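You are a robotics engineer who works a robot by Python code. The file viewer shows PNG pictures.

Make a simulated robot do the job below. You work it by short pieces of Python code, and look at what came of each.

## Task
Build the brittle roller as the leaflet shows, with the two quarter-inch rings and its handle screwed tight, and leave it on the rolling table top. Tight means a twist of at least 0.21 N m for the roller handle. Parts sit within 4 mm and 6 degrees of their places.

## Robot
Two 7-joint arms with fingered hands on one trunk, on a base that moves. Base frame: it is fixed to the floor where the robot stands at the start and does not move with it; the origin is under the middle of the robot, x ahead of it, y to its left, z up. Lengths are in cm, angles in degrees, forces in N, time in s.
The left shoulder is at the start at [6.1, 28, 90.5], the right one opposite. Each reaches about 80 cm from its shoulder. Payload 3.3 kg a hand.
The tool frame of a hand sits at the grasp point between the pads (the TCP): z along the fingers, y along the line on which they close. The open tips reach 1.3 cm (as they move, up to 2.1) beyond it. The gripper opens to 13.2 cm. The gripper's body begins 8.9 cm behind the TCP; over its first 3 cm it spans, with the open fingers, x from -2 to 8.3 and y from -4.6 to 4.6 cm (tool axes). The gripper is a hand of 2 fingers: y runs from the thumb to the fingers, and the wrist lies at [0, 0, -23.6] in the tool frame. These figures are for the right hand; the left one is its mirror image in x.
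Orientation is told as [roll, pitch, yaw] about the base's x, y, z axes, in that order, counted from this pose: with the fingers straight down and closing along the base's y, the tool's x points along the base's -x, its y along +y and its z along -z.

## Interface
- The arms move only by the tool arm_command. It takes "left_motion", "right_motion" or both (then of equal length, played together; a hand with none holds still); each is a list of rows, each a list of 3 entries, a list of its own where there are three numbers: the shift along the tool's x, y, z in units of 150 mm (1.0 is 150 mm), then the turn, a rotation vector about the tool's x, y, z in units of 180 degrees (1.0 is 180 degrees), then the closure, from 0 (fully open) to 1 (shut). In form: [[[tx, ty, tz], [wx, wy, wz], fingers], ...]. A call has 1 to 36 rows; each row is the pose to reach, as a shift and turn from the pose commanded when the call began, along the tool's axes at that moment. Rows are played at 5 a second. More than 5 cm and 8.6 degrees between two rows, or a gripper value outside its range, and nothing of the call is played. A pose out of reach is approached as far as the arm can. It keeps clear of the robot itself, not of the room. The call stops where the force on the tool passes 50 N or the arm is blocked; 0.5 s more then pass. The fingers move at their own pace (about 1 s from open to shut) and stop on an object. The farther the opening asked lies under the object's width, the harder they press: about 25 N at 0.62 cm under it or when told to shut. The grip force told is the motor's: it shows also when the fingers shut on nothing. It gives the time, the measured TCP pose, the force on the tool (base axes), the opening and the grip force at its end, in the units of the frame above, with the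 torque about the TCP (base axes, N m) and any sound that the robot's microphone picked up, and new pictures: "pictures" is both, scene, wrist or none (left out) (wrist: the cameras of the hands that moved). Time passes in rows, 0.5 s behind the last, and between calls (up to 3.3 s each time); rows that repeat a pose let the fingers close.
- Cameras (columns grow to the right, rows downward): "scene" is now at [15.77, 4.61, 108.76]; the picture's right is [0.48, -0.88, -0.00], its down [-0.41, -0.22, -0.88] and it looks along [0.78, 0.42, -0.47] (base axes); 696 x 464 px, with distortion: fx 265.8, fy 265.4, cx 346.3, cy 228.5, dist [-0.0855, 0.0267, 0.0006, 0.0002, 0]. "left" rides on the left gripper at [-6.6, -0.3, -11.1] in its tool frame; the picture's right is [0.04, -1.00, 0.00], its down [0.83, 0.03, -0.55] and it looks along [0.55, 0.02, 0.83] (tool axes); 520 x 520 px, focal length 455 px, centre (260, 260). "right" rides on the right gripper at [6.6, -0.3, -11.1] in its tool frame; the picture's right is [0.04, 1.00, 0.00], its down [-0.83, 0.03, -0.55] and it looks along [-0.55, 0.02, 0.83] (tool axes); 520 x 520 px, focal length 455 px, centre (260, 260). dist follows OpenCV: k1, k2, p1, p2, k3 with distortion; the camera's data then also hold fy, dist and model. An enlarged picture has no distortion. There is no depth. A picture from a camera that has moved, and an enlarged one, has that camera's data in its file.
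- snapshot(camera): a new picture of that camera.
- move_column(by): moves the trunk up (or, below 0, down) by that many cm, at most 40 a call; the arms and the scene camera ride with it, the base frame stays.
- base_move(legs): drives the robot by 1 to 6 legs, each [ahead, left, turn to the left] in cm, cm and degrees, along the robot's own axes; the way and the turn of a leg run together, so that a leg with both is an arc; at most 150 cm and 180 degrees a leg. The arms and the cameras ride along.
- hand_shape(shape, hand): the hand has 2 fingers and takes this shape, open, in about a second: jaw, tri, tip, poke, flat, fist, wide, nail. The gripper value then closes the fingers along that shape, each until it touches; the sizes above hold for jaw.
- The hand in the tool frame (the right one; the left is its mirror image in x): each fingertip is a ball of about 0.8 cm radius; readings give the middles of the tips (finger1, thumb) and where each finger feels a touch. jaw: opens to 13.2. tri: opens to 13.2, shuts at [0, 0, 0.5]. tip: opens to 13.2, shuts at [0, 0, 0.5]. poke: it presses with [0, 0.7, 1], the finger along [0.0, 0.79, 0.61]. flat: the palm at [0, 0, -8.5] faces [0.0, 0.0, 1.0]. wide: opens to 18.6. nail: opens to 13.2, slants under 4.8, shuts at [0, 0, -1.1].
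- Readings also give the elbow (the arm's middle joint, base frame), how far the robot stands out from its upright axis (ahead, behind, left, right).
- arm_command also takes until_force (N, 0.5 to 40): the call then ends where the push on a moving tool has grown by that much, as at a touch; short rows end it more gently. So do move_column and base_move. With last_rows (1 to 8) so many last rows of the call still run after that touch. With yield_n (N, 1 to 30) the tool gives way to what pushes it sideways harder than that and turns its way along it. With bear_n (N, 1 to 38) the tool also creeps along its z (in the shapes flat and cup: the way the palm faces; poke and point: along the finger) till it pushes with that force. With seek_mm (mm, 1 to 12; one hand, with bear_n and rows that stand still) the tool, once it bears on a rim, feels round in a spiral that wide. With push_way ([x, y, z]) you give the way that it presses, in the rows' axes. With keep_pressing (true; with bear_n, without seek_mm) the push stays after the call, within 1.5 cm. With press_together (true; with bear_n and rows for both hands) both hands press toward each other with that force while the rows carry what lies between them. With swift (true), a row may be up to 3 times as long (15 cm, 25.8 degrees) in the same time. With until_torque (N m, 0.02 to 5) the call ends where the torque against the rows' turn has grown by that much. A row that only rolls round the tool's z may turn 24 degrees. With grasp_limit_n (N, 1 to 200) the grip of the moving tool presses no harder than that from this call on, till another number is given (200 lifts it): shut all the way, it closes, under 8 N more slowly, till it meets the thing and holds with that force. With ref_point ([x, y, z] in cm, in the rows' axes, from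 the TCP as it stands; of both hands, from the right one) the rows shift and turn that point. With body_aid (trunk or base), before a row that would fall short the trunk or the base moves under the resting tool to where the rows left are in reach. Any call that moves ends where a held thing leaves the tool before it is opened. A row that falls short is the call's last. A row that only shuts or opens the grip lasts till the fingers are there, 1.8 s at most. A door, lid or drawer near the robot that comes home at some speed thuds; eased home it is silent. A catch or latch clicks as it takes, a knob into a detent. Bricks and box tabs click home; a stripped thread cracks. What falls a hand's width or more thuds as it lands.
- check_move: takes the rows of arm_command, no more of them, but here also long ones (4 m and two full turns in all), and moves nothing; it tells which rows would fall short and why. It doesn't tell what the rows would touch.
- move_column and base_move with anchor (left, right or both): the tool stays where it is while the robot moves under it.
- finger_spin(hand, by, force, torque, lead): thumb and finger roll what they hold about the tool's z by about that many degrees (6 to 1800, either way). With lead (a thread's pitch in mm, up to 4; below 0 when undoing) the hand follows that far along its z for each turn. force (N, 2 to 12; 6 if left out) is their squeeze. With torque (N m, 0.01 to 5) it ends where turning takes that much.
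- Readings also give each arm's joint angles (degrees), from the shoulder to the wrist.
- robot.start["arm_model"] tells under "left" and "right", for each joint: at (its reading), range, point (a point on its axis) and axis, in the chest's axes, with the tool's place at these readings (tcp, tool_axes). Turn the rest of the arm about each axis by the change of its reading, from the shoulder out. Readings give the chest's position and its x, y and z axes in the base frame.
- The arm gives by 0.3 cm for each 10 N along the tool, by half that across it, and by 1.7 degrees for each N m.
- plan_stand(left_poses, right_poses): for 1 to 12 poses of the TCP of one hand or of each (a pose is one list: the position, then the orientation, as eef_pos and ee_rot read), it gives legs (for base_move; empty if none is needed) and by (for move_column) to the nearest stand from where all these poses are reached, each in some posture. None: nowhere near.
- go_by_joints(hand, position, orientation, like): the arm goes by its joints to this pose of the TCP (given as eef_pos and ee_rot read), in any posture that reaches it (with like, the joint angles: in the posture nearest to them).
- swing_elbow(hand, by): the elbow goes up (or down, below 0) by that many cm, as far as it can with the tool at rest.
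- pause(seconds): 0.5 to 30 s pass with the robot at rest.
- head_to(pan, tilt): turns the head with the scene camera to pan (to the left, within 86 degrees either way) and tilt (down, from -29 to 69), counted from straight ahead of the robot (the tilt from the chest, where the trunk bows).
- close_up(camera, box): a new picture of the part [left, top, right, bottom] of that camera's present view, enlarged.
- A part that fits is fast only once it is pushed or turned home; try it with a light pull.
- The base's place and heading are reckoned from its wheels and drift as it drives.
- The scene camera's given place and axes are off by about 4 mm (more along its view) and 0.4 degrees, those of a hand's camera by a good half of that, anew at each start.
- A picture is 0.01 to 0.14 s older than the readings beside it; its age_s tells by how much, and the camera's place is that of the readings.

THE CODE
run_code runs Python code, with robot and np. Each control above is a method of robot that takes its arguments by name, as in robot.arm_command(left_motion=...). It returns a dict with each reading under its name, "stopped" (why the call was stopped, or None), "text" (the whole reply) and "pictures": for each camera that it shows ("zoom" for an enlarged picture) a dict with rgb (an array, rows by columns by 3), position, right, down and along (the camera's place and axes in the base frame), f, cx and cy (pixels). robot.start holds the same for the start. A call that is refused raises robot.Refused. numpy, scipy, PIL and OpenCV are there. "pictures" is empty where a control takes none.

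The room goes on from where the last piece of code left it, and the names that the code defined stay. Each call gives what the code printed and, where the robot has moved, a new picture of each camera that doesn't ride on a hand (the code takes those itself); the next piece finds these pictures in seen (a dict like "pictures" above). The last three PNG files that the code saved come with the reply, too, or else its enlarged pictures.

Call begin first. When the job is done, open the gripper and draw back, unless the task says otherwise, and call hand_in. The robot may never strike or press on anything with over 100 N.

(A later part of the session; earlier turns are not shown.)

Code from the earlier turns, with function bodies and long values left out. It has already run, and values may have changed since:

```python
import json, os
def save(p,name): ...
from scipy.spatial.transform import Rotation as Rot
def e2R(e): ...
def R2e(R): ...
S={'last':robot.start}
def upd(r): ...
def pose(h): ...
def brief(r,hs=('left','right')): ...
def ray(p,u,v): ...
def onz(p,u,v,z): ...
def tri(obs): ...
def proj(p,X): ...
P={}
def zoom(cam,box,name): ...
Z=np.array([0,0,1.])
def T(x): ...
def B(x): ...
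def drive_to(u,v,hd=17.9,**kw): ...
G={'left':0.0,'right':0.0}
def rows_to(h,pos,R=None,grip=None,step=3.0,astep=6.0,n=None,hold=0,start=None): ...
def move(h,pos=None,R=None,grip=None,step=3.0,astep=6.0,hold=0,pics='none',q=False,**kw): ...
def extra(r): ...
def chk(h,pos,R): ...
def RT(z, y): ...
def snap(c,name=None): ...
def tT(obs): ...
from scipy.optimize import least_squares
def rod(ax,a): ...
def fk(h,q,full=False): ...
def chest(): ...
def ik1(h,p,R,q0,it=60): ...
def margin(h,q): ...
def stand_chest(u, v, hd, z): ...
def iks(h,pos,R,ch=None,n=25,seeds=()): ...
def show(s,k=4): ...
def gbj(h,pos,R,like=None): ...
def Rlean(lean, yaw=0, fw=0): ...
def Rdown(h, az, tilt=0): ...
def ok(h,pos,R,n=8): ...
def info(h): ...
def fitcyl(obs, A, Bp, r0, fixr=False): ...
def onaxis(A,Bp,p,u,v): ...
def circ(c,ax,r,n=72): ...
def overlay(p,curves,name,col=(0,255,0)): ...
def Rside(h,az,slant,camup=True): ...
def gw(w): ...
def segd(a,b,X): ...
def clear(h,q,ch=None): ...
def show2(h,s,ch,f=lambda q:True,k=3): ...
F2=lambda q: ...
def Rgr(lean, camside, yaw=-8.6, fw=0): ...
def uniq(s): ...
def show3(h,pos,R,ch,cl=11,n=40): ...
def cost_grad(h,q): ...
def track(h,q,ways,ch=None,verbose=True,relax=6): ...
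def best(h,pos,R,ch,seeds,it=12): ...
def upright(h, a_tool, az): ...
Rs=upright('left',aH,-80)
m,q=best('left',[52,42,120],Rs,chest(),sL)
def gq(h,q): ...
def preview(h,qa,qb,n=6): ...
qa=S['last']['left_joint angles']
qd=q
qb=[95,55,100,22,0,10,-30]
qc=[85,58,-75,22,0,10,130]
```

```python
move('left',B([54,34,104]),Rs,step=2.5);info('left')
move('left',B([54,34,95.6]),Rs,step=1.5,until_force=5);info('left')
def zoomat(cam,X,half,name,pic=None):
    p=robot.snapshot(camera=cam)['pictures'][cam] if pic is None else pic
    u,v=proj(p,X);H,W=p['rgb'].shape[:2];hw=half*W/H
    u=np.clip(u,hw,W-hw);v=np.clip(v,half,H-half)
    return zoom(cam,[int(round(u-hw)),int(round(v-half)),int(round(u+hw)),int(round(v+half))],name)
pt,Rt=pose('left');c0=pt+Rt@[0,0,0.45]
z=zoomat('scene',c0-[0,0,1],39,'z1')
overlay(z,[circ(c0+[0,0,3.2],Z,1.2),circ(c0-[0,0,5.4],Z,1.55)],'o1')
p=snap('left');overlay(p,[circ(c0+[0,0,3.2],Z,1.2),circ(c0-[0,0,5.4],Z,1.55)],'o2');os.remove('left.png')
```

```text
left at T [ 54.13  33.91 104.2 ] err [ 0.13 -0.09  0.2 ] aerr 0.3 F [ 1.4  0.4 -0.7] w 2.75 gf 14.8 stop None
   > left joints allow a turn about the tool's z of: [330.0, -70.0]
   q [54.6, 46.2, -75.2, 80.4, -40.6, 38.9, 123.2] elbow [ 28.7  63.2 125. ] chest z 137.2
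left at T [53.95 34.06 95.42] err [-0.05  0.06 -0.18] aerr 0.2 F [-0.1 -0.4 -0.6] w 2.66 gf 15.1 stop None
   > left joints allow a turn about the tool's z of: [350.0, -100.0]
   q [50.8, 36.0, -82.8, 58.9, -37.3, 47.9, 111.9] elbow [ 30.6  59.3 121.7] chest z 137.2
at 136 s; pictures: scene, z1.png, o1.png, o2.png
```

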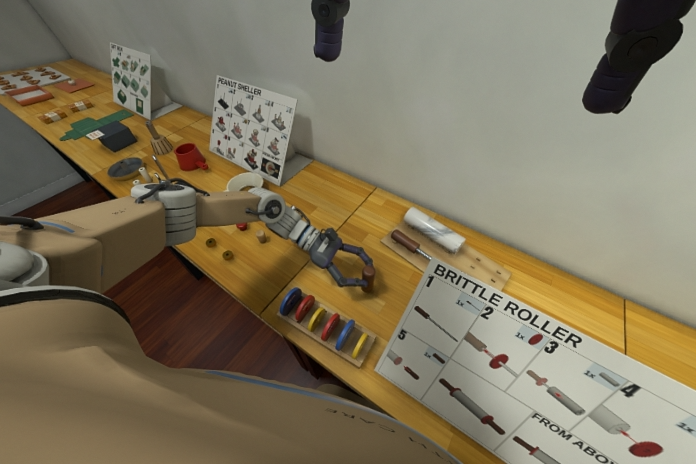

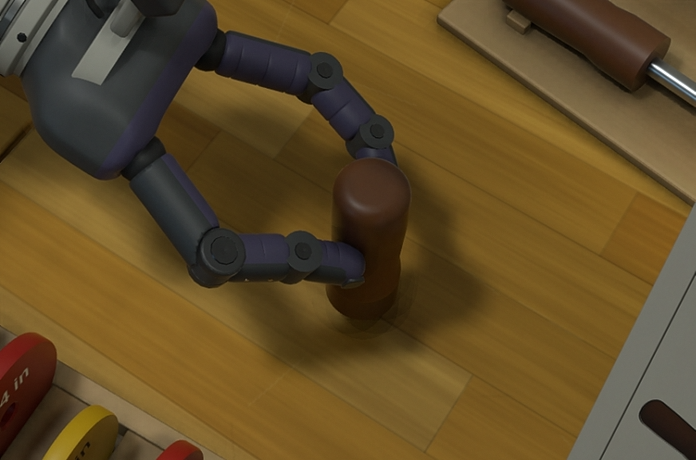

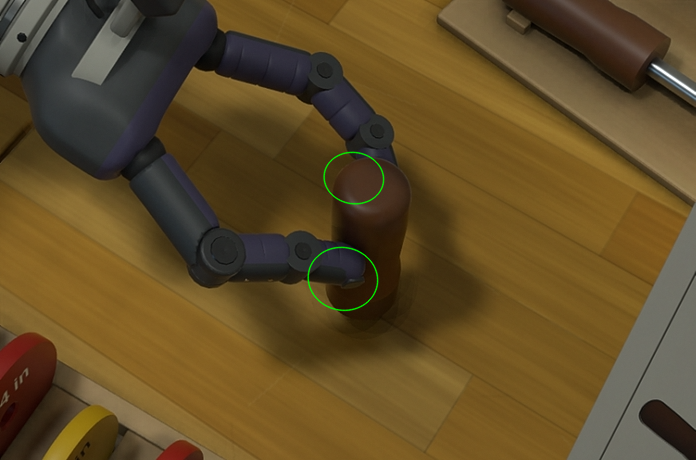

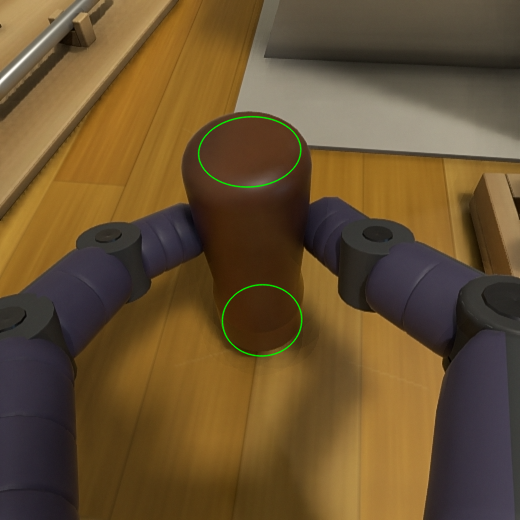

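```python
r=move('left',B([54,34,92.4]),Rs,step=0.25,until_force=2.5);print(r['left_fingertips'])
r=upd(robot.pause(seconds=0.6));print(r['left_contact_force'],r.get('left_mean force'),T(pose('left')[0]))
snap('left')
```

```text
left at T [53.9  33.83 93.46] err [-0.1  -0.17  1.06] aerr 0.1 F [-0.7 -0.6  0.7] w 2.68 gf 14.3 stop stopped in row 10 (left hand): the force on the tool changed by as much as was asked; the commanded pose now lies on the row's line, as far along as the tool got
   > left joints allow a turn about the tool's z of: [360.0, -90.0]
   > stopped in row 10 (left hand): the force on the tool changed by as much as was asked; the commanded pose now lies on the row's line, as far along as the tool got
[[-0.03, 2.06, 0.35], [-0.02, -2.01, 0.41]]
[-0.2, 0.7, -0.5] [-0.12, -0.23, 0.52] [54.01815868 34.10818865 93.55      ]
at 139 s; pictures: scene, left.png
```

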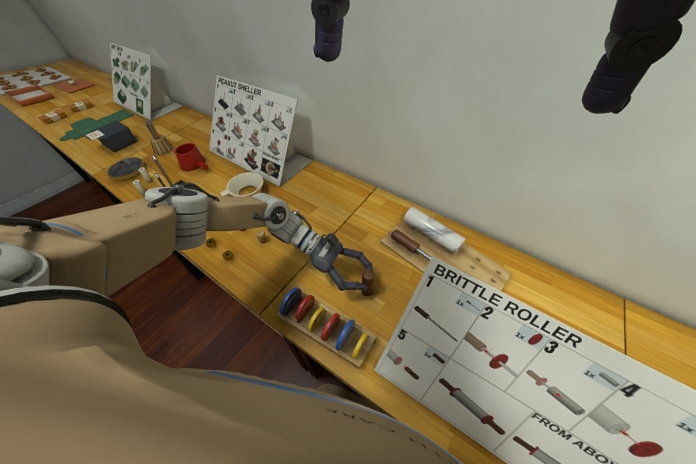

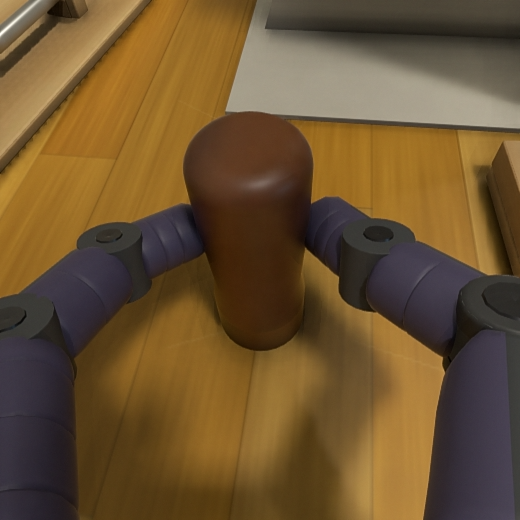

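```python
TZ=88.0
def ramp(h,w0,w1,n=5,**kw):
    rows=[[[0,0,0],[0,0,0],gw(w0+(w1-w0)*i/n)] for i in range(1,n+1)]
    r=upd(robot.arm_command(**{h+'_motion':rows},pictures='none',**kw));G[h]=gw(w1);print('w',r[h+'_grip_width'],r['stopped']);return r
move('left',pose('left')[0]-[0,0,0.08],q=True)
ramp('left',2.4,6.5,7)
pt,Rt=pose('left');P['HS']=pt+Rt@[0,0,0.45]
move('left',pt-Rt[:,2]*7+[0,0,1],step=1.5);snap('left')
move('left',B([51,48,108]),step=2.5);info('left')
```

```text
w 6.4 None
left at T [52.81 40.38 97.17] err [-0.    0.01  0.04] aerr 0.1 F [0.7 1.  0.2] w 6.43 gf 0.0 stop None
   > left joints allow a turn about the tool's z of: [360.0, -100.0]
left at T [ 51.14  48.15 107.96] err [ 0.14  0.15 -0.04] aerr 0.1 F [-0.2 -0.  -0.3] w 6.43 gf 0.0 stop None
   > left joints allow a turn about the tool's z of: [340.0, -90.0]
   q [67.9, 57.1, -86.7, 67.1, -54.9, 61.6, 107.4] elbow [ 26.2  66.8 130.4] chest z 137.2
at 147 s; pictures: scene, left.png
```

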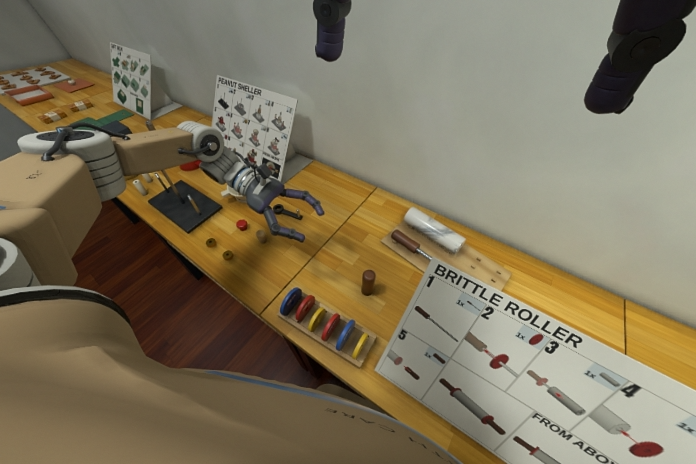

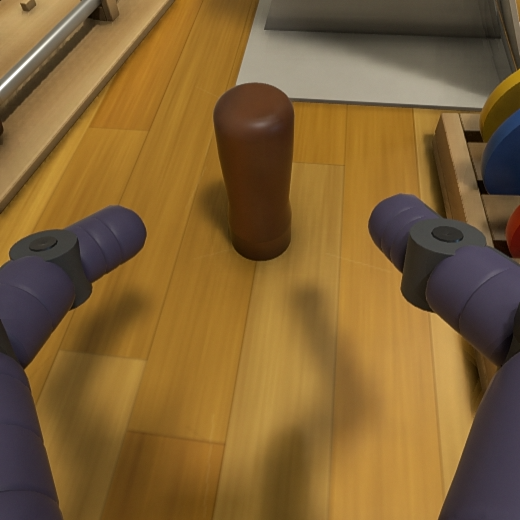

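```python
ch=stand_chest(17.3,13.1,-52,137)
pb=B([80.85,27.5,91.6]);Rb=Rgr(15,1)
m,qg=best('left',T(pb),Rb,ch,[[55,89,-97,78,-36,22,-49]]);print(m,qg.round(0))
qs=track('left',qg,[(pb+[0,0,6],Rb),(B([78,30,108]),Rgr(25,1,-8.6,10)),(B([74,30,118]),Rgr(50,1,-8.6,10))],ch)
# the same last pose seen from the present heading
def carry(pos,R,cha,chb):
    ca,Ra=cha;cb,Rb_=chb;return cb+Rb_@Ra.T@(pos-ca),Rb_@Ra.T@R
p2,R2=carry(B([74,30,118]),Rgr(50,1,-8.6,10),ch,chest());print(T(p2),T(R2.T).round(2))
track('left',S['last']['left_joint angles'],[(B([45,62,118]),Rside('left',-50,30)),(p2,R2)]);
```

```text
40.831643943218836 [ 53.  82. -91.  73. -43.  18. -52.]
   [81. 28. 98.] m28 err0.0 cl 25.0 [ 59.  89. -84.  80. -56.  16. -53.] elbow [ 65.  44. 136.]
   [ 78.  30. 108.] m31 err0.0 cl 26.0 [ 56. 115. -80. 105. -41.  22. -50.] elbow [ 57.  52. 143.]
   [ 74.  30. 118.] m19 err0.0 cl 22.0 [ 63. 128. -86. 102. -31.  53. -52.] elbow [ 51.  55. 145.]
[ 27.92521551  71.59828332 118.19512739] [[ 0.44 -0.48  0.76]
 [-0.58 -0.8  -0.18]
 [ 0.69 -0.36 -0.63]]
   [ 45.  62. 118.] m31 err0.0 cl 28.8 [ 57.  96. -67.  95. -38.  51. 141.] elbow [  9.  70. 138.]
   [ 28.  72. 118.] m0 err24.5 cl 42.5 [  84.   98. -111.   47.  -84.   82.  172.] elbow [  7.  70. 136.]
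at 147 s; pictures: none, as the robot has not moved
```

```python
move('left',B([45,62,119]),Rside('left',-50,30),grip=gw(8));info('left')
preview('left',S['last']['left_joint angles'],qs[-1],4)
gq('left',qs[-1])
r=upd(robot.base_move(legs=[[0,0,-63]])); extra(r); x,y,h=r['robot x, y, heading'];print(T([x,y,0]),h-17.9,T(pose('left')[0]))
r=upd(robot.head_to(pan=40,tilt=38))
for i,(pos,R) in enumerate([(B([78,30,108]),Rgr(25,1,-8.6,10)),(pb+[0,0,8],Rb)]):
    if not ok('left',pos,R): break
    move('left',pos,R);info('left');snap('left','b%d'%i)
```

```text
left at T [ 45.1   61.79 119.09] err [ 0.1  -0.21  0.09] aerr 0.4 F [-0.3 -0.9  1.3] w 7.92 gf 0.0 stop None
   > left joints allow a turn about the tool's z of: [360.0, -30.0]
   q [58.6, 97.2, -65.4, 96.9, -39.8, 51.1, 141.8] elbow [  8.3  69.7 138.7] chest z 136.98
  tcp [ 45.  62. 119.] wrist [ 32.  77. 131.] elbow [  8.  70. 139.]
  tcp [ 40.  66. 119.] wrist [ 25.  79. 132.] elbow [  4.  68. 141.]
  tcp [ 34.  69. 118.] wrist [ 19.  80. 132.] elbow [ -1.  66. 143.]
  tcp [ 28.  72. 118.] wrist [ 12.  80. 133.] elbow [ -5.  63. 144.]
left at T [ 27.9   71.53 118.03] q [61.5, 129.2, -86.4, 103.4, -27.8, 53.1, -50.4] elbow [ -4.6  62.3 145.4] stop None
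[17.17420385 13.64173091  0.        ] -52.9 [ 74.20598782  29.81553743 118.01      ]
left at T [ 78.23  29.97 107.88] err [ 0.23 -0.03 -0.12] aerr 0.3 F [-0.1  0.4 -0.4] w 7.92 gf 0.1 stop None
   > left joints allow a turn about the tool's z of: [130.0, -230.0]
   q [48.1, 116.8, -77.8, 106.6, -35.2, 22.1, -47.0] elbow [ 57.5  51.3 144.9] chest z 137.32
left at T [80.86 27.59 99.48] err [ 0.01  0.09 -0.12] aerr 0.3 F [ 0.4 -0.7  0. ] w 7.92 gf 0.1 stop None
   > left joints allow a turn about the tool's z of: [120.0, -220.0]
   q [39.9, 92.5, -63.1, 85.0, -57.2, 15.3, -50.2] elbow [ 65.1  45.  137.1] chest z 137.4
at 160 s; pictures: scene, b0.png, b1.png
```

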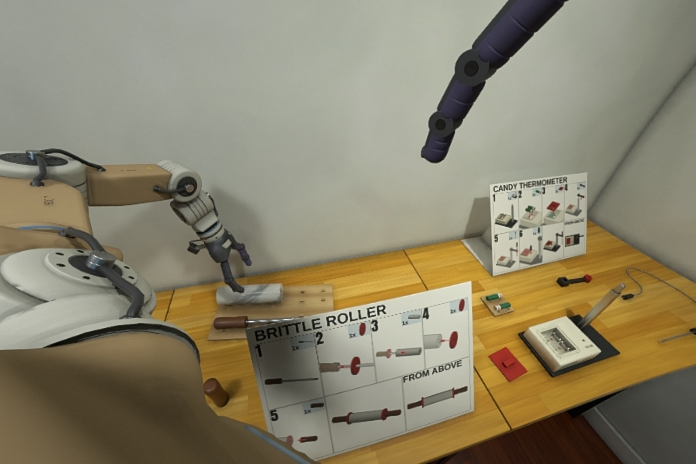

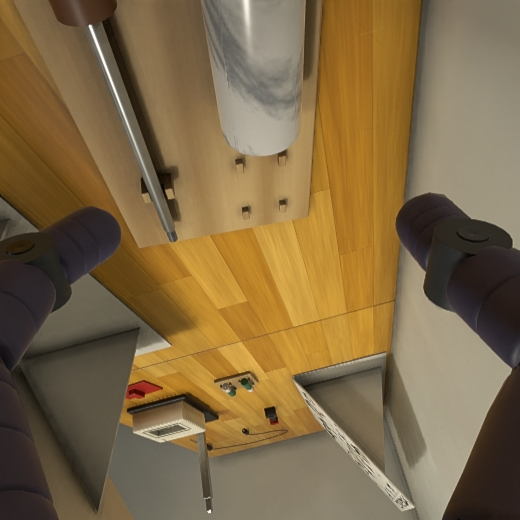

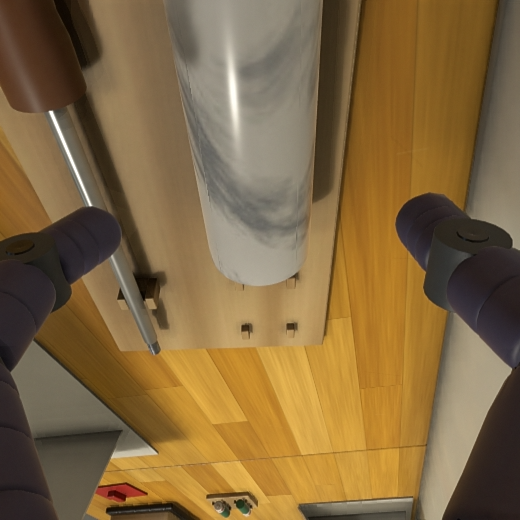

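```python
pos,R=B([80.3,27.5,106]),Rgr(-27,1)
if ok('left',pos,R):
    move('left',pos,R);info('left');snap('left','b2')
```

```text
left at T [ 80.28  27.33 106.06] err [-0.02 -0.17  0.06] aerr 0.1 F [ 1.   1.4 -0.4] w 7.92 gf 0.0 stop None
   > left joints allow a turn about the tool's z of: [150.0, -190.0]
   q [114.7, 57.3, -142.0, 88.5, -85.2, 4.4, -21.1] elbow [ 69.5  29.9 143. ] chest z 137.56
at 163 s; pictures: scene, b2.png
```

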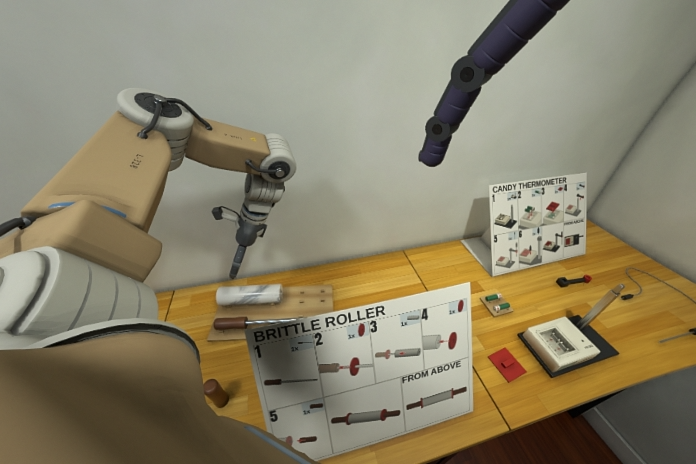

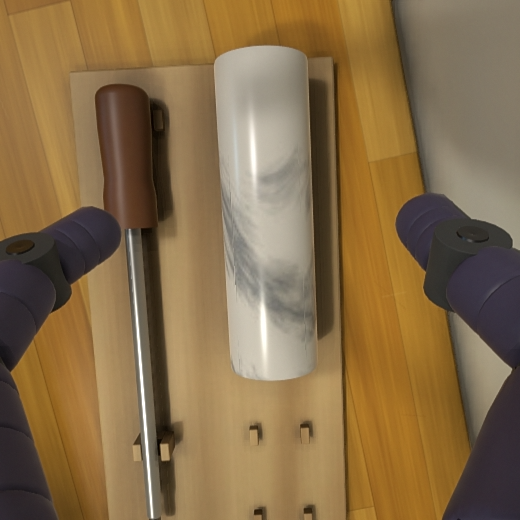

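```python
b0,b1,b2=P['b0'],P['b1'],P['b2']
def linedist(p,uv,c,ax):
    o,d=ray(p,*uv);n=np.cross(ax,d);n/=np.linalg.norm(n);return abs(n@(c-o))
def rimdist(p,uv,c,ax):
    o,d=ray(p,*uv);x=o+d*((c-o)@ax)/(d@ax);return np.linalg.norm(x-c)
def rimpx(p,uv,c,ax,r):
    q=proj(p,circ(c,ax,r,721));return np.min(np.linalg.norm(q-np.array(uv),axis=1))*np.linalg.norm(c-p['position'])/p['f']
sil=[(b2,(214.5,65)),(b2,(230,350)),(b2,(308,65)),(b2,(317,350)),(b1,(165,5)),(b1,(208,245)),(b1,(323,5)),(b1,(309,240)),(b0,(202,5)),(b0,(305,5)),(b0,(221,120)),(b0,(300,120))]
def fb(x):
    c=B(x[:3]);ax=B([np.sin(x[3]),np.cos(x[3]),0]);L,r=x[4],x[5]
    o=[linedist(p,uv,c,ax)-r for p,uv in sil]
    for p,uv,sg in [(b2,(261,45),1),(b2,(275,380),-1),(b1,(259,286.5),-1),(b0,(261,156),-1)]:
        e=c+sg*ax*L/2;q=proj(p,circ(e,ax,r,361));y=q[:,1].min() if sg>0 else q[:,1].max();o.append((y-uv[1])*np.linalg.norm(e-p['position'])/p['f'])
    return o
s=least_squares(fb,[80.8,27.4,91.6,0.15,17.6,2.55]);print(s.x.round(2),np.degrees(s.x[3]),np.round(s.fun,2))
bc=B(s.x[:3]);bax=B([np.sin(s.x[3]),np.cos(s.x[3]),0]);BL_,BR_=s.x[4],s.x[5];byaw=-np.degrees(s.x[3])
print('tray',tT([(b1,122,351),(b0,137,247)]),tT([(b1,291,330),(b2,307,512),(b0,283,205)]))
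print('axJ',T(onz(b2,134,228,90.7)),'axEnd',T(onz(b2,121,85,91.6)))
```

```text
[80.5  27.62 91.59  0.14 18.04  2.67] 8.190227121103515 [ 0.02 -0.02  0.02  0.03  0.01  0.06  0.02 -0.02  0.01 -0.01 -0.08 -0.04
 -0.   -0.01  0.04 -0.02]
tray (array([64.46,  4.72, 88.19]), array([0.05, 0.05])) (array([79.49,  7.23, 89.7 ]), array([0.06, 0.04, 0.07]))
axJ [72.19381452 28.55243308 90.7       ] axEnd [73.51405343 36.82862735 91.6       ]
at 163 s; pictures: none, as the robot has not moved
```

```python
Rb=Rgr(18,1,byaw);pb=bc-Rb[:,2]*0.15
move('left',pb+[0,0,8],Rb,grip=gw(7.4));info('left')
move('left',pb+[0,0,2],Rb,step=1.5,until_force=6)
r=move('left',pb,Rb,step=0.7,until_force=4);info('left')
p=snap('left');overlay(p,[circ(bc,bax,BR_),circ(bc-bax*9,bax,BR_)],'o1')
```

```text
left at T [80.56 27.66 99.79] err [ 0.05 -0.01  0.06] aerr 0.4 F [ 0.9  0.  -0.1] w 7.32 gf 0.1 stop None
   > left joints allow a turn about the tool's z of: [110.0, -230.0]
   q [115.4, 94.9, -133.2, 82.7, -61.6, 15.2, -55.9] elbow [ 64.3  45.7 135.6] chest z 137.56
left at T [80.34 27.74 93.61] err [-0.17  0.07 -0.12] aerr 0.3 F [-0.4 -0.7  0.1] w 7.32 gf 0.2 stop None
   > left joints allow a turn about the tool's z of: [120.0, -220.0]
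left at T [80.64 27.7  91.85] err [0.13 0.03 0.12] aerr 0.3 F [ 0.2  0.  -0.8] w 7.32 gf 0.0 stop None
   > left joints allow a turn about the tool's z of: [130.0, -220.0]
   q [94.9, 82.8, -145.8, 76.7, -26.4, 23.6, -42.6] elbow [ 66.7  41.8 135.7] chest z 137.59
at 169 s; pictures: scene, left.png, o1.png
```

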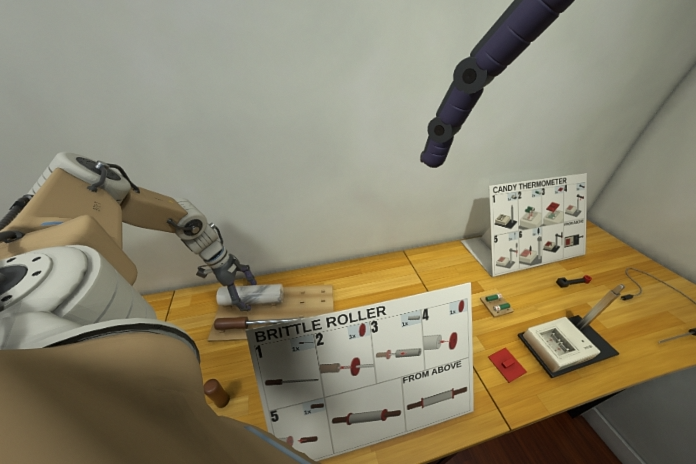

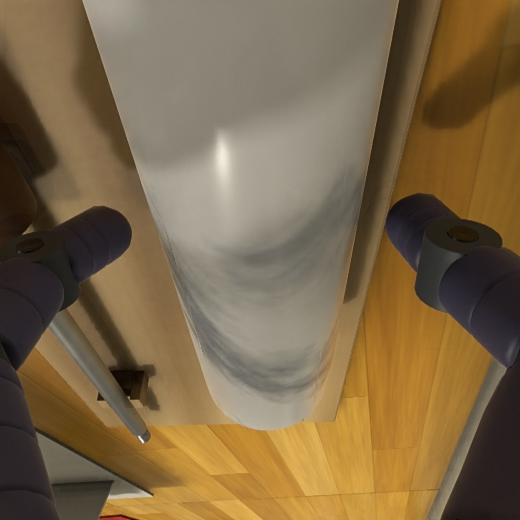

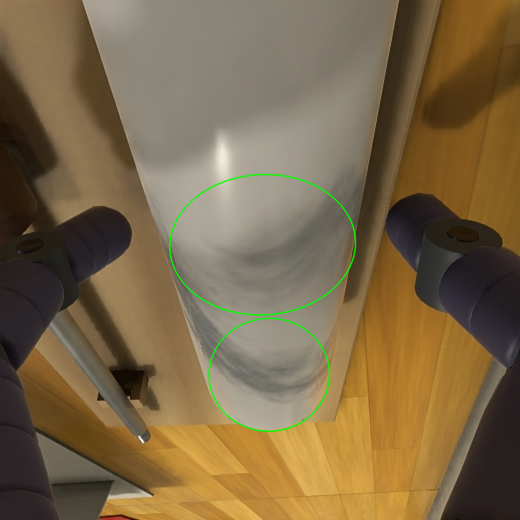

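```python
move('left',pb-[0,0,0.1],Rb,q=True)
ramp('left',7.3,5.6,3)
r=move('left',grip=1.0,hold=4,grasp_limit_n=200);print(r['left_fingertips'],r.get('left_touch'),r.get('left_mean force'))
snap('left','g1');Rg_b=pose('left')[1];pg_b=pose('left')[0];print(Rg_b.T@(bc-pg_b))
r=move('left',pose('left')[0]+[0,0,1.2],step=0.3,hold=3);print(r['left_fingertips'],r.get('left_touch'),r.get('left_mean force'),T(r['left_ft_torque']));snap('left','g2')
r=upd(robot.pause(seconds=6));print(r['left_fingertips'],r.get('left_touch'),r.get('left_mean force'),T(r['left_ft_torque']),r['left_grasp_force'],T(pose('left')[0]));snap('left','g3')
```

```text
w 5.59 None
left at T [80.41 27.73 91.54] err [-0.03 -0.01 -0.07] aerr 0.0 F [ 3.4 -0.  -0.5] w 4.67 gf 25.0 stop None
   > left joints allow a turn about the tool's z of: [130.0, -220.0]
[[-0.06, 3.03, 0.49], [0.0, -3.19, 0.41]] [[-0.03, 2.5, 0.47], [-0.07, -2.75, 0.18]] [0.98, 0.07, -0.07]
[ 0.10034674 -0.10234775 -0.02166182]
left at T [80.43 27.61 92.98] err [ 0.01 -0.12  0.24] aerr 0.2 F [ -0.5  -0.2 -10.3] w 4.69 gf 25.4 stop None
   > left joints allow a turn about the tool's z of: [120.0, -220.0]
[[-0.06, 3.03, 0.49], [0.0, -3.19, 0.41]] [[0.05, 2.61, 0.38], [-0.02, -2.67, 0.23]] [-0.43, 0.08, -10.07] [0.04728447 0.01625357 0.01      ]
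[[-0.06, 3.03, 0.49], [0.0, -3.19, 0.41]] [[-0.02, 2.58, 0.45], [0.05, -2.67, 0.3]] [0.05, -0.06, -10.42] [ 0.02854783 -0.0092207  -0.01      ] 25.0 [80.41859718 27.60925438 92.98      ]
at 180 s; pictures: scene, g1.png, g2.png, g3.png
```

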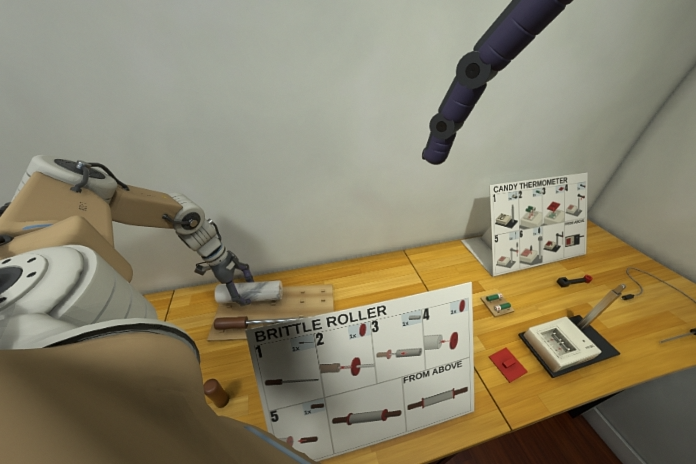

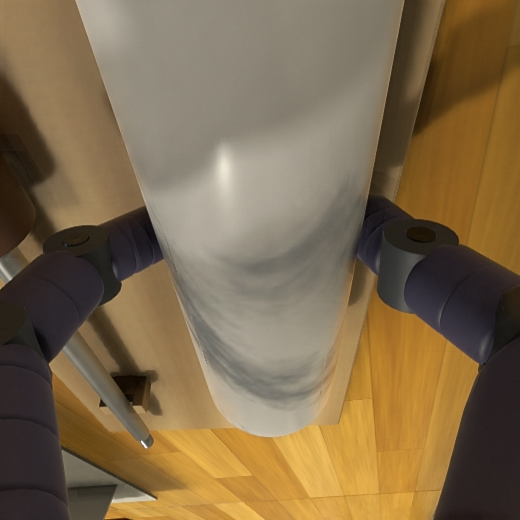

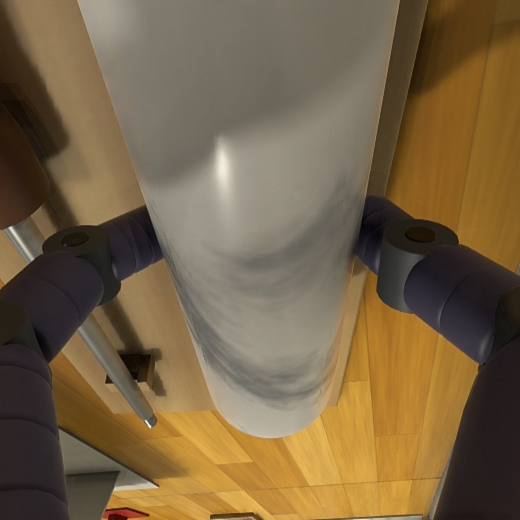

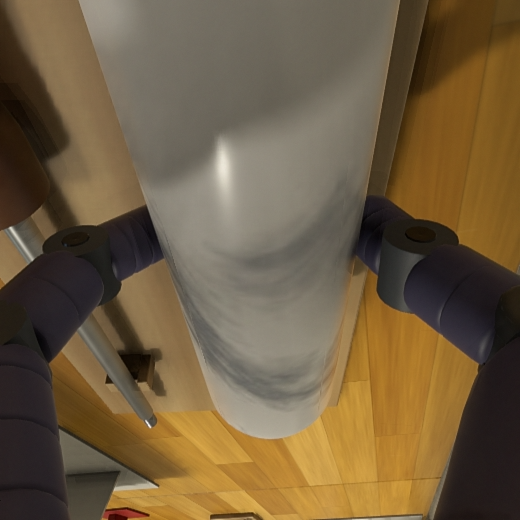

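```python
aB=Rg_b.T@bax;print(aB)
def yawR(R,a): return Rot.from_rotvec(Z*a,degrees=True).as_matrix()@R
q=S['last']['left_joint angles']
R1=Rgr(10,1,byaw)
w1=[(pose('left')[0]+[0,0,6],Rg_b),(B([74,36,104]),R1),(B([70,38,104]),yawR(R1,60))]
q=track('left',q,w1)[-1]
for hd in (-40,-25,-10,5):
    ch=stand_chest(17.2,13.6,hd,137.5);q=track('left',q,[w1[-1]],ch)[-1]
Ru=upright('left',aB,-50)
w2=[(B([62,42,104]),yawR(Rgr(0,1,byaw),130)),(B([58,45,104]),Rdown('left',130,-30)),(B([55,47,104]),Ru),(B([55,47,97]),Ru)]
track('left',q,w2,ch);
```

```text
[-0.95049142  0.00606735 -0.31069156]
   [80. 28. 99.] m16 err0.0 cl 26.0 [  97.   93. -120.   83.  -56.   17.  -53.] elbow [ 65.  46. 136.]
   [ 74.  36. 104.] m17 err0.0 cl 26.0 [ 72. 112. -89. 106. -67.  10. -51.] elbow [ 59.  52. 140.]
   [ 70.  38. 104.] m17 err0.0 cl 23.1 [ 47. 124. -86. 127. -40.  -3.  17.] elbow [ 55.  53. 147.]
   [ 70.  38. 104.] m18 err0.0 cl 23.1 [ 35. 102. -55. 119. -59.  -4.  22.] elbow [ 55.  56. 142.]
   [ 70.  38. 104.] m2 err0.0 cl 23.1 [ 70.  70. -71. 101. -81. -10.  16.] elbow [ 53.  57. 134.]
   [ 70.  38. 104.] m4 err0.0 cl 23.1 [  97.   41. -111.   82.  -64.    5.   14.] elbow [ 51.  53. 139.]
   [ 70.  38. 104.] m22 err0.0 cl 23.1 [  95.    9. -121.   48.  -59.   23.    3.] elbow [ 46.  46. 139.]
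   [ 62.  42. 104.] m19 err0.0 cl 22.1 [ 101.   18. -123.   72.  -65.   19.   82.] elbow [ 45.  51. 141.]
   [ 58.  45. 104.] m9 err0.0 cl 22.9 [ 71.  60. -79. 103. -57.  -3. 163.] elbow [ 31.  67. 132.]
   [ 55.  47. 104.] m14 err0.0 cl 25.7 [ 23.  73. -64.  96.   3.  32. 143.] elbow [ 20.  69. 128.]
   [55. 47. 97.] m32 err0.0 cl 27.0 [ 19.  62. -62.  80.   1.  38. 135.] elbow [ 21.  67. 123.]
at 180 s; pictures: none, as the robot has not moved
```

```python
def Rz3(h,az,tilt,roll): return Rdown(h,az,tilt)@Rot.from_euler('z',roll,degrees=True).as_matrix()
q=S['last']['left_joint angles']
w1=[(pose('left')[0]+[0,0,6],Rg_b),(B([78,34,104]),Rz3('left',-20,25,75)),(B([74,38,105]),Rz3('left',-25,35,0))]
q=track('left',q,w1)[-1]
for hd in (-40,-25):
    ch=stand_chest(17.2,13.6,hd,137.5);q=track('left',q,[w1[-1]],ch)[-1]
w2=[(B([68,40,106]),Rz3('left',-40,50,-80))]
q=track('left',q,w2,ch)[-1]
for hd in (-10,5):
    ch=stand_chest(17.2,13.6,hd,137.5);q=track('left',q,[w2[-1]],ch)[-1]
w3=[(B([55,47,104]),Ru),(B([55,47,97]),Ru)]
track('left',q,w3,ch);
```

```text
[80. 28. 99.] m16 err0.0 cl 26.0 [  97.   93. -120.   83.  -56.   17.  -53.] elbow [ 65.  46. 136.]
   [ 78.  34. 104.] m21 err0.0 cl 23.4 [ 74. 118. -98. 123. -45. -20. -44.] elbow [ 56.  54. 140.]
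   [ 74.  38. 105.] m13 err0.0 cl 23.5 [  45.  129. -113.  131.    9.  -18.    8.] elbow [ 53.  53. 148.]
   [ 74.  38. 105.] m13 err0.0 cl 24.0 [ 36. 112. -82. 127. -10. -23.  18.] elbow [ 51.  58. 145.]
   [ 74.  38. 105.] m17 err0.0 cl 24.0 [ 41.  85. -56. 116. -44. -25.  19.] elbow [ 47.  62. 135.]
   [ 68.  40. 106.] m20 err0.0 cl 24.2 [ 26. 103. -80. 124.  13.  -9.  68.] elbow [ 42.  65. 141.]
   [ 68.  40. 106.] m21 err0.0 cl 24.7 [ 37.  78. -60. 112. -22. -10.  66.] elbow [ 35.  67. 132.]
   [ 68.  40. 106.] m34 err0.0 cl 24.7 [ 54.  51. -62.  93. -40.  -8.  58.] elbow [ 32.  64. 127.]
   [ 55.  47. 104.] m36 err0.0 cl 24.9 [  7.  69. -39.  95. -11.  31. 136.] elbow [ 18.  68. 126.]
   [55. 47. 97.] m39 err0.0 cl 27.0 [ 10.  59. -43.  80. -15.  37. 126.] elbow [ 20.  66. 121.]
at 180 s; pictures: none, as the robot has not moved
```

```python
def held(h):
    r=S['last'];print('   tips',r[h+'_fingertips'],'touch',r.get(h+'_touch'),'T',T(r[h+'_ft_torque']).round(2))
for pos,R in w1:
    if not ok('left',pos,R): break
    move('left',pos,R,step=1.2,astep=3.5);info('left');held('left')
snap('left')
```

```text
left at T [80.43 27.6  99.11] err [ 0.01 -0.01  0.13] aerr 0.2 F [ 0.3 -0.1 -9.4] w 4.69 gf 25.1 stop None
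   > left joints allow a turn about the tool's z of: [110.0, -230.0]
   q [107.3, 94.8, -127.6, 84.1, -58.8, 15.2, -54.5] elbow [ 63.9  46.  135.8] chest z 137.4
   tips [[-0.06, 3.03, 0.49], [0.0, -3.19, 0.41]] touch [[0.06, 2.54, 0.36], [0.02, -2.64, 0.3]] T [0.02 0.05 0.  ]
left at T [ 77.96  34.02 103.88] err [-0.04  0.02 -0.12] aerr 0.3 F [  0.4  -0.5 -10.1] w 4.63 gf 24.8 stop None
   > left joints allow a turn about the tool's z of: [120.0, -220.0]
   q [102.9, 122.7, -109.1, 122.5, -63.8, -23.0, -48.2] elbow [ 53.5  54.8 133.9] chest z 137.39
   tips [[0.0, 3.08, 0.52], [0.0, -3.19, 0.41]] touch [[-0.1, 2.73, 0.33], [-0.01, -2.7, 0.3]] T [ 0.01 -0.01  0.02]
left at T [ 74.1   38.11 104.9 ] err [ 0.1   0.11 -0.1 ] aerr 0.2 F [  0.8   0.5 -11.2] w 4.62 gf 25.4 stop None
   > left joints allow a turn about the tool's z of: [170.0, -170.0]
   q [96.0, 145.2, -110.0, 130.5, -43.9, -19.3, 1.9] elbow [ 42.4  57.8 134.1] chest z 137.24
   tips [[0.02, 2.97, 0.54], [-0.07, -3.24, 0.48]] touch [[0.02, 2.58, 0.42], [0.01, -2.68, 0.37]] T [-0.   -0.01  0.02]
at 188 s; pictures: scene, left.png
```

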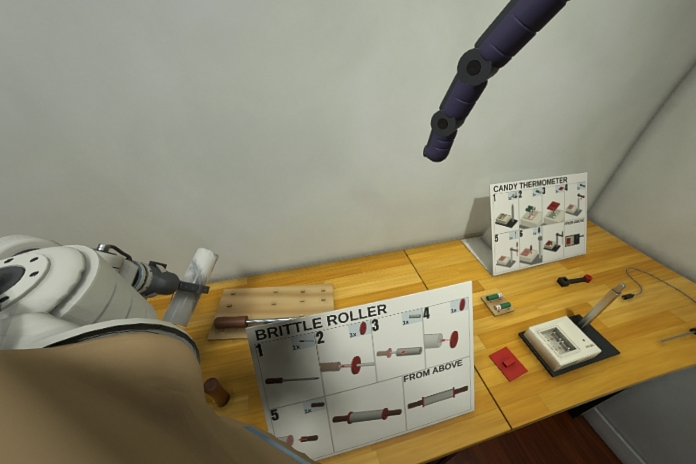

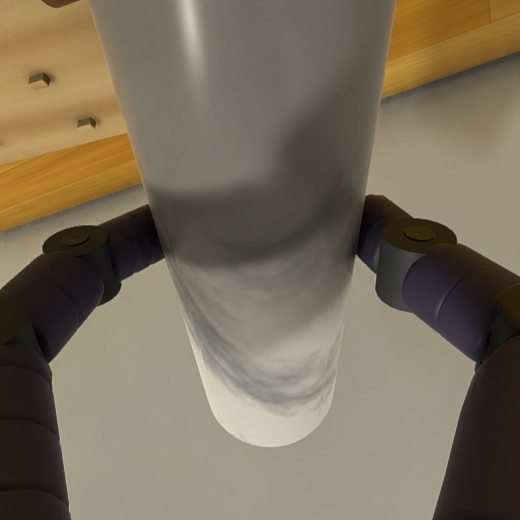

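```python
r=upd(robot.base_move(legs=[[0,0,28]],anchor='left')); extra(r);print(r['stopped'],r['robot x, y, heading'],T(pose('left')[0]));info('left');held('left')
snap('left','g1')
if r['stopped'] is None and ok('left',*w2[0]):
    move('left',*w2[0],step=1.2,astep=3.5);info('left');held('left')
    snap('left','g2')
```

```text
None [12.43, 17.78, -7.1] [ 74.17887042  37.80038336 104.84      ]
   q [100.9, 84.3, -120.8, 117.5, -39.0, -24.6, 21.5] elbow [ 48.1  61.4 137.1] chest z 137.46
   tips [[0.02, 2.97, 0.54], [-0.07, -3.24, 0.48]] touch [[-0.01, 2.57, 0.42], [0.0, -2.81, 0.34]] T [-0.02  0.02  0.02]
left at T [ 68.03  40.08 106.08] err [0.03 0.08 0.08] aerr 0.3 F [  0.5  -0.7 -10.2] w 4.75 gf 25.3 stop None
   > left joints allow a turn about the tool's z of: [230.0, -110.0]
   q [96.7, 110.3, -127.1, 125.1, -14.4, -9.5, 62.6] elbow [ 35.8  66.8 134.7] chest z 137.18
   tips [[0.03, 2.67, 0.38], [-0.02, -3.45, 0.5]] touch [[0.04, 2.2, 0.29], [0.04, -3.1, 0.29]] T [ 0.01 -0.03  0.02]
at 198 s; pictures: scene, g1.png, g2.png
```

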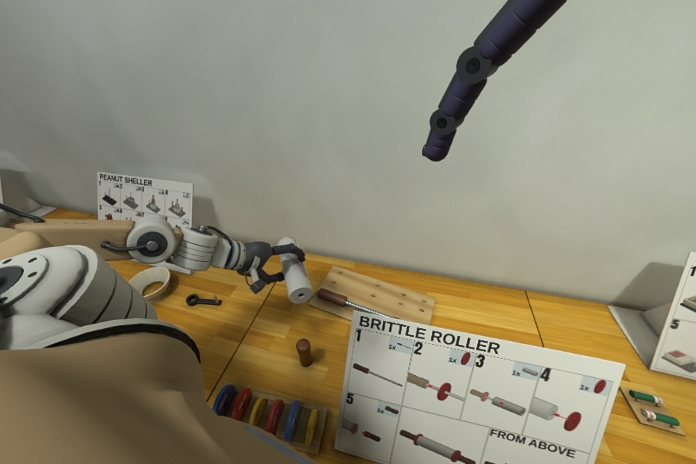

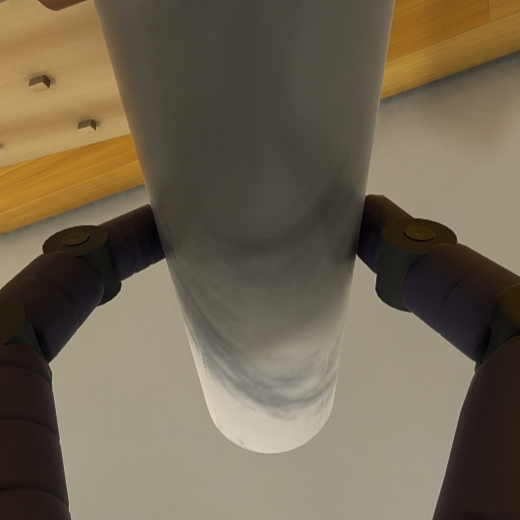

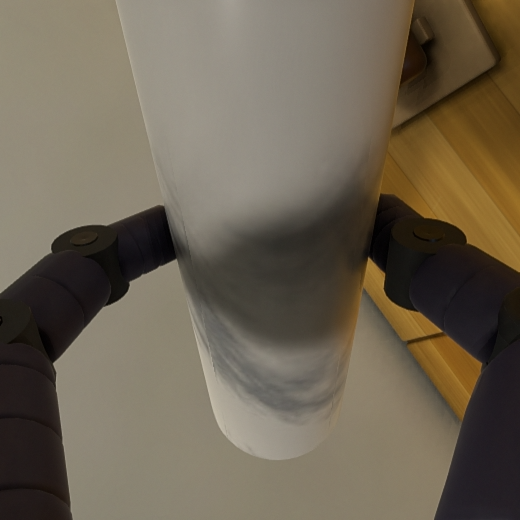

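```python
r=upd(robot.base_move(legs=[[0,0,30]],anchor='left')); extra(r);print(r['stopped'],r['robot x, y, heading'],T(pose('left')[0]));info('left');held('left')
aB2=Rot.from_euler('y',-7,degrees=True).as_matrix()@aB;print(aB,aB2)
if aB2[2]<aB[2]: aB2=Rot.from_euler('y',7,degrees=True).as_matrix()@aB
Ru=upright('left',aB2,-50)
if r['stopped'] is None and ok('left',B([56,47,103]),Ru):
    move('left',B([56,47,103]),Ru,step=1.2,astep=4);info('left');held('left')
    snap('left','g2')
    zoomat('scene',pose('left')[0],55,'z1')
```

```text
None [12.27, 17.88, 22.7] [ 68.05586386  39.89365607 106.04      ]
   q [94.2, 49.3, -127.8, 96.9, -5.4, -2.2, 79.8] elbow [ 36.   63.7 137.7] chest z 137.6
   tips [[0.03, 2.67, 0.38], [-0.02, -3.45, 0.5]] touch [[-0.02, 2.29, 0.33], [0.05, -3.06, 0.29]] T [-0.05  0.02  0.01]
[-0.95049142  0.00606735 -0.31069156] [-0.90554283  0.00606735 -0.42421147]
left at T [ 55.85  47.06 102.97] err [-0.15  0.06 -0.03] aerr 0.2 F [-0.8  0.1 -9.9] w 4.65 gf 25.1 stop None
   > left joints allow a turn about the tool's z of: [340.0, -20.0]
   q [42.3, 67.7, -99.9, 84.6, 32.1, 37.5, 154.9] elbow [ 23.3  67.8 127.3] chest z 137.72
   tips [[-0.03, 2.9, 0.58], [-0.01, -3.31, 0.44]] touch [[-0.03, 2.49, 0.4], [-0.03, -2.84, 0.28]] T [ 0.01 -0.03  0.01]
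at 208 s; pictures: scene, g2.png, z1.png
```

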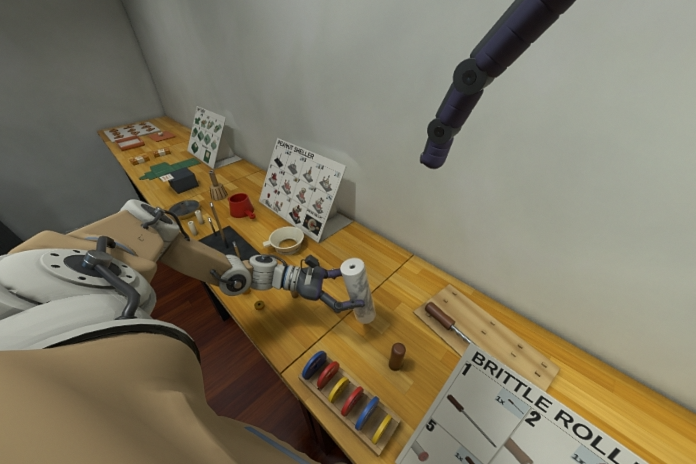

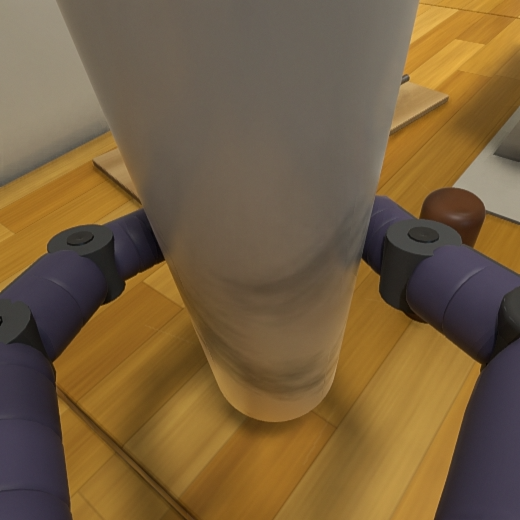

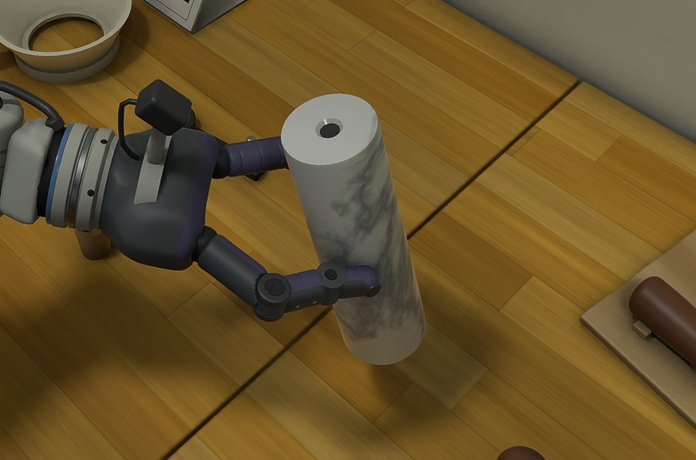

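```python
from scipy.ndimage import map_coordinates, gaussian_filter
def edgepts(p,a,b,n=20,w=8,sig=0.8):
    im=gaussian_filter(p['rgb'].astype(float),(sig,sig,0));a=np.array(a,float);b=np.array(b,float);d=(b-a)/np.linalg.norm(b-a);nn=np.array([-d[1],d[0]]);out=[]
    s=np.arange(-w,w+.01,0.25)
    for t in np.linspace(0,1,n):
        c=a+(b-a)*t;X=c+s[:,None]*nn
        pr=np.stack([map_coordinates(im[...,k],[X[:,1],X[:,0]],order=1,mode='nearest') for k in range(3)],1)
        g=np.linalg.norm(pr[4:]-pr[:-4],axis=1);i=np.argmax(g);out.append(c+s[i+2]*nn)
    return np.array(out)
def plane(p,pts):
    D=np.array([ray(p,*uv)[1] for uv in pts]);bst=None
    for i in range(len(D)):
        for j in range(i+1,len(D)):
            n=np.cross(D[i],D[j]);nn=np.linalg.norm(n)
            if nn<1e-6: continue
            k=np.abs(D@n/nn)*p['f']<0.9
            if bst is None or k.sum()>bst.sum(): bst=k
    return np.linalg.svd(D[bst])[2][-1],int(bst.sum())
def cylaxis(p,Ls,Rs_,w=8):
    n1,k1=plane(p,np.vstack([edgepts(p,a,b,w=w) for a,b in Ls]));n2,k2=plane(p,np.vstack([edgepts(p,a,b,w=w) for a,b in Rs_]))
    ax=np.cross(n1,n2);ax/=np.linalg.norm(ax);return (ax if ax[2]>0 else -ax),(k1,k2)
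def bartilt():
    p=snap('left');ax,k=cylaxis(p,[((66,10),(140,195)),((172,275),(212,370))],[((415,10),(377,185)),((355,280),(336,365))],w=16)
    print('axis T',T(ax).round(3),'tilt',np.degrees(np.arccos(ax[2])).round(1),k);return ax
def level(h,ax,pos=None,**kw):
    w=np.cross(ax,Z);ang=np.arctan2(np.linalg.norm(w),ax@Z);R=Rot.from_rotvec(w/np.linalg.norm(w)*ang).as_matrix()@pose(h)[1]
    return move(h,pos,R,**kw)
ax=bartilt()
print('slant after',np.degrees(np.arcsin(-(Rot.from_rotvec(np.cross(ax,Z)).as_matrix()@pose('left')[1])[2,2])))
```

```text
axis T [-0.118  0.168  0.979] tilt 11.8 (35, 37)
slant after 22.795712600749532
at 208 s; pictures: left.png
```

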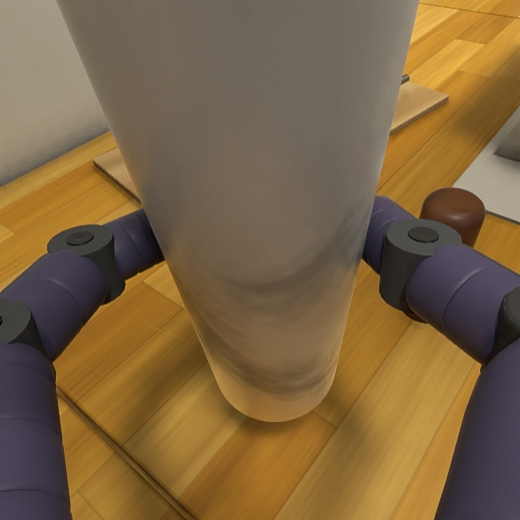

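```python
level('left',ax,B([55,46,98.9]),step=1.2,astep=3.5)
ax=bartilt()
if np.degrees(np.arccos(ax[2]))<6:
    r=level('left',ax,B([55,46,98.0]),step=0.8,astep=3,q=True)
    r=move('left',B([55,46,96.2]),step=0.3,until_force=7);held('left')
    r=upd(robot.pause(seconds=0.5));print(r.get('left_mean force'),T(pose('left')[0]))
    ax=bartilt();zoomat('scene',pose('left')[0],55,'z1')
```

```text
left at T [55.03 45.93 99.  ] err [ 0.03 -0.07  0.1 ] aerr 0.4 F [  0.6   0.4 -10.9] w 4.63 gf 25.0 stop None
   > left joints allow a turn about the tool's z of: [330.0, -30.0]
axis T [-0.011  0.004  1.   ] tilt 0.7 (31, 40)
left at T [55.15 46.07 97.33] err [0.15 0.07 1.13] aerr 0.1 F [ 0.5 -1.8 -5.9] w 4.64 gf 25.1 stop stopped in row 5 (left hand): the force on the tool changed by as much as was asked; the commanded pose now lies on the row's line, as far along as the tool got
   > left joints allow a turn about the tool's z of: [330.0, -30.0]
   > stopped in row 5 (left hand): the force on the tool changed by as much as was asked; the commanded pose now lies on the row's line, as far along as the tool got
   tips [[-0.03, 2.9, 0.58], [-0.01, -3.31, 0.44]] touch [[0.03, 2.38, 0.44], [0.03, -2.8, 0.3]] T [ 0.01 -0.03 -0.03]
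[0.87, -0.6, -5.73] [55.14008565 46.04097039 97.32      ]
axis T [-0.018  0.031  0.999] tilt 2.0 (33, 40)
at 212 s; pictures: scene, left.png, z1.png
```

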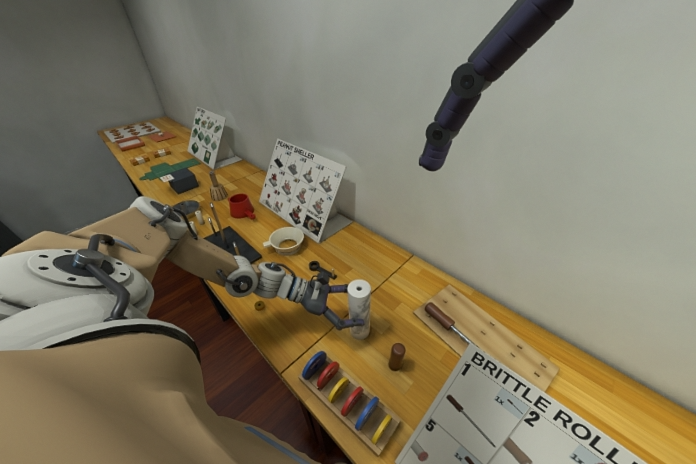

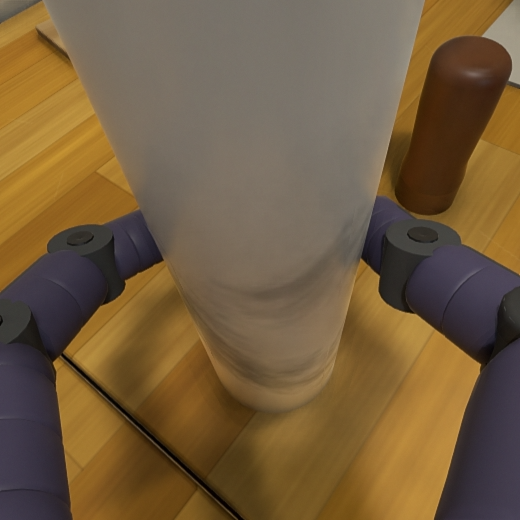

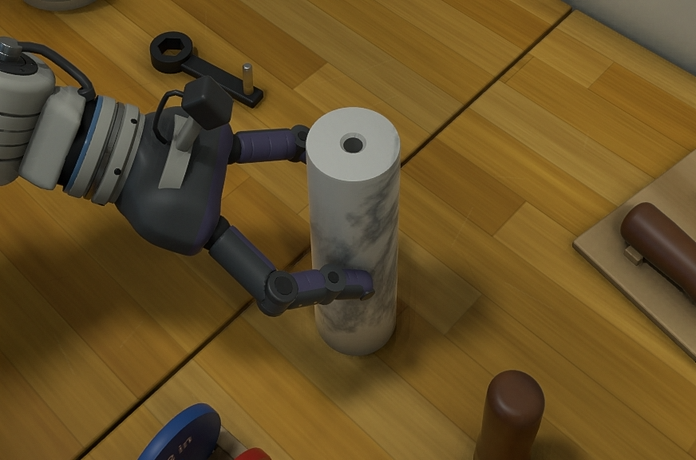

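```python
r=move('left',pose('left')[0]+B([0.15,-0.27,-0.16]),step=0.15,hold=2);print(r.get('left_mean force'))
ax=bartilt()
ramp('left',4.6,8.5,10)
ax=bartilt()
pt,Rt=pose('left');P['BS']=pt.copy()
move('left',pt-Rt[:,2]*8+[0,0,1],step=1.5);snap('left');info('left')
```

```text
left at T [55.1  45.79 97.25] err [-0.19  0.02  0.09] aerr 0.1 F [ 0.7 -0.5 -4.4] w 4.64 gf 25.4 stop None
   > left joints allow a turn about the tool's z of: [330.0, -30.0]
[1.66, -0.94, -4.27]
axis T [-0.007  0.012  1.   ] tilt 0.8 (32, 40)
w 8.26 None
axis T [0.002 0.002 1.   ] tilt 0.2 (33, 40)
left at T [ 50.37  51.41 101.32] err [-0.04  0.1  -0.15] aerr 0.1 F [-0.7 -0.1  1.1] w 8.31 gf 0.1 stop None
   > left joints allow a turn about the tool's z of: [330.0, -20.0]
   q [47.8, 79.6, -105.4, 93.7, 19.2, 34.4, 146.9] elbow [ 19.8  69.9 132.1] chest z 137.74
at 220 s; pictures: scene, left.png
```

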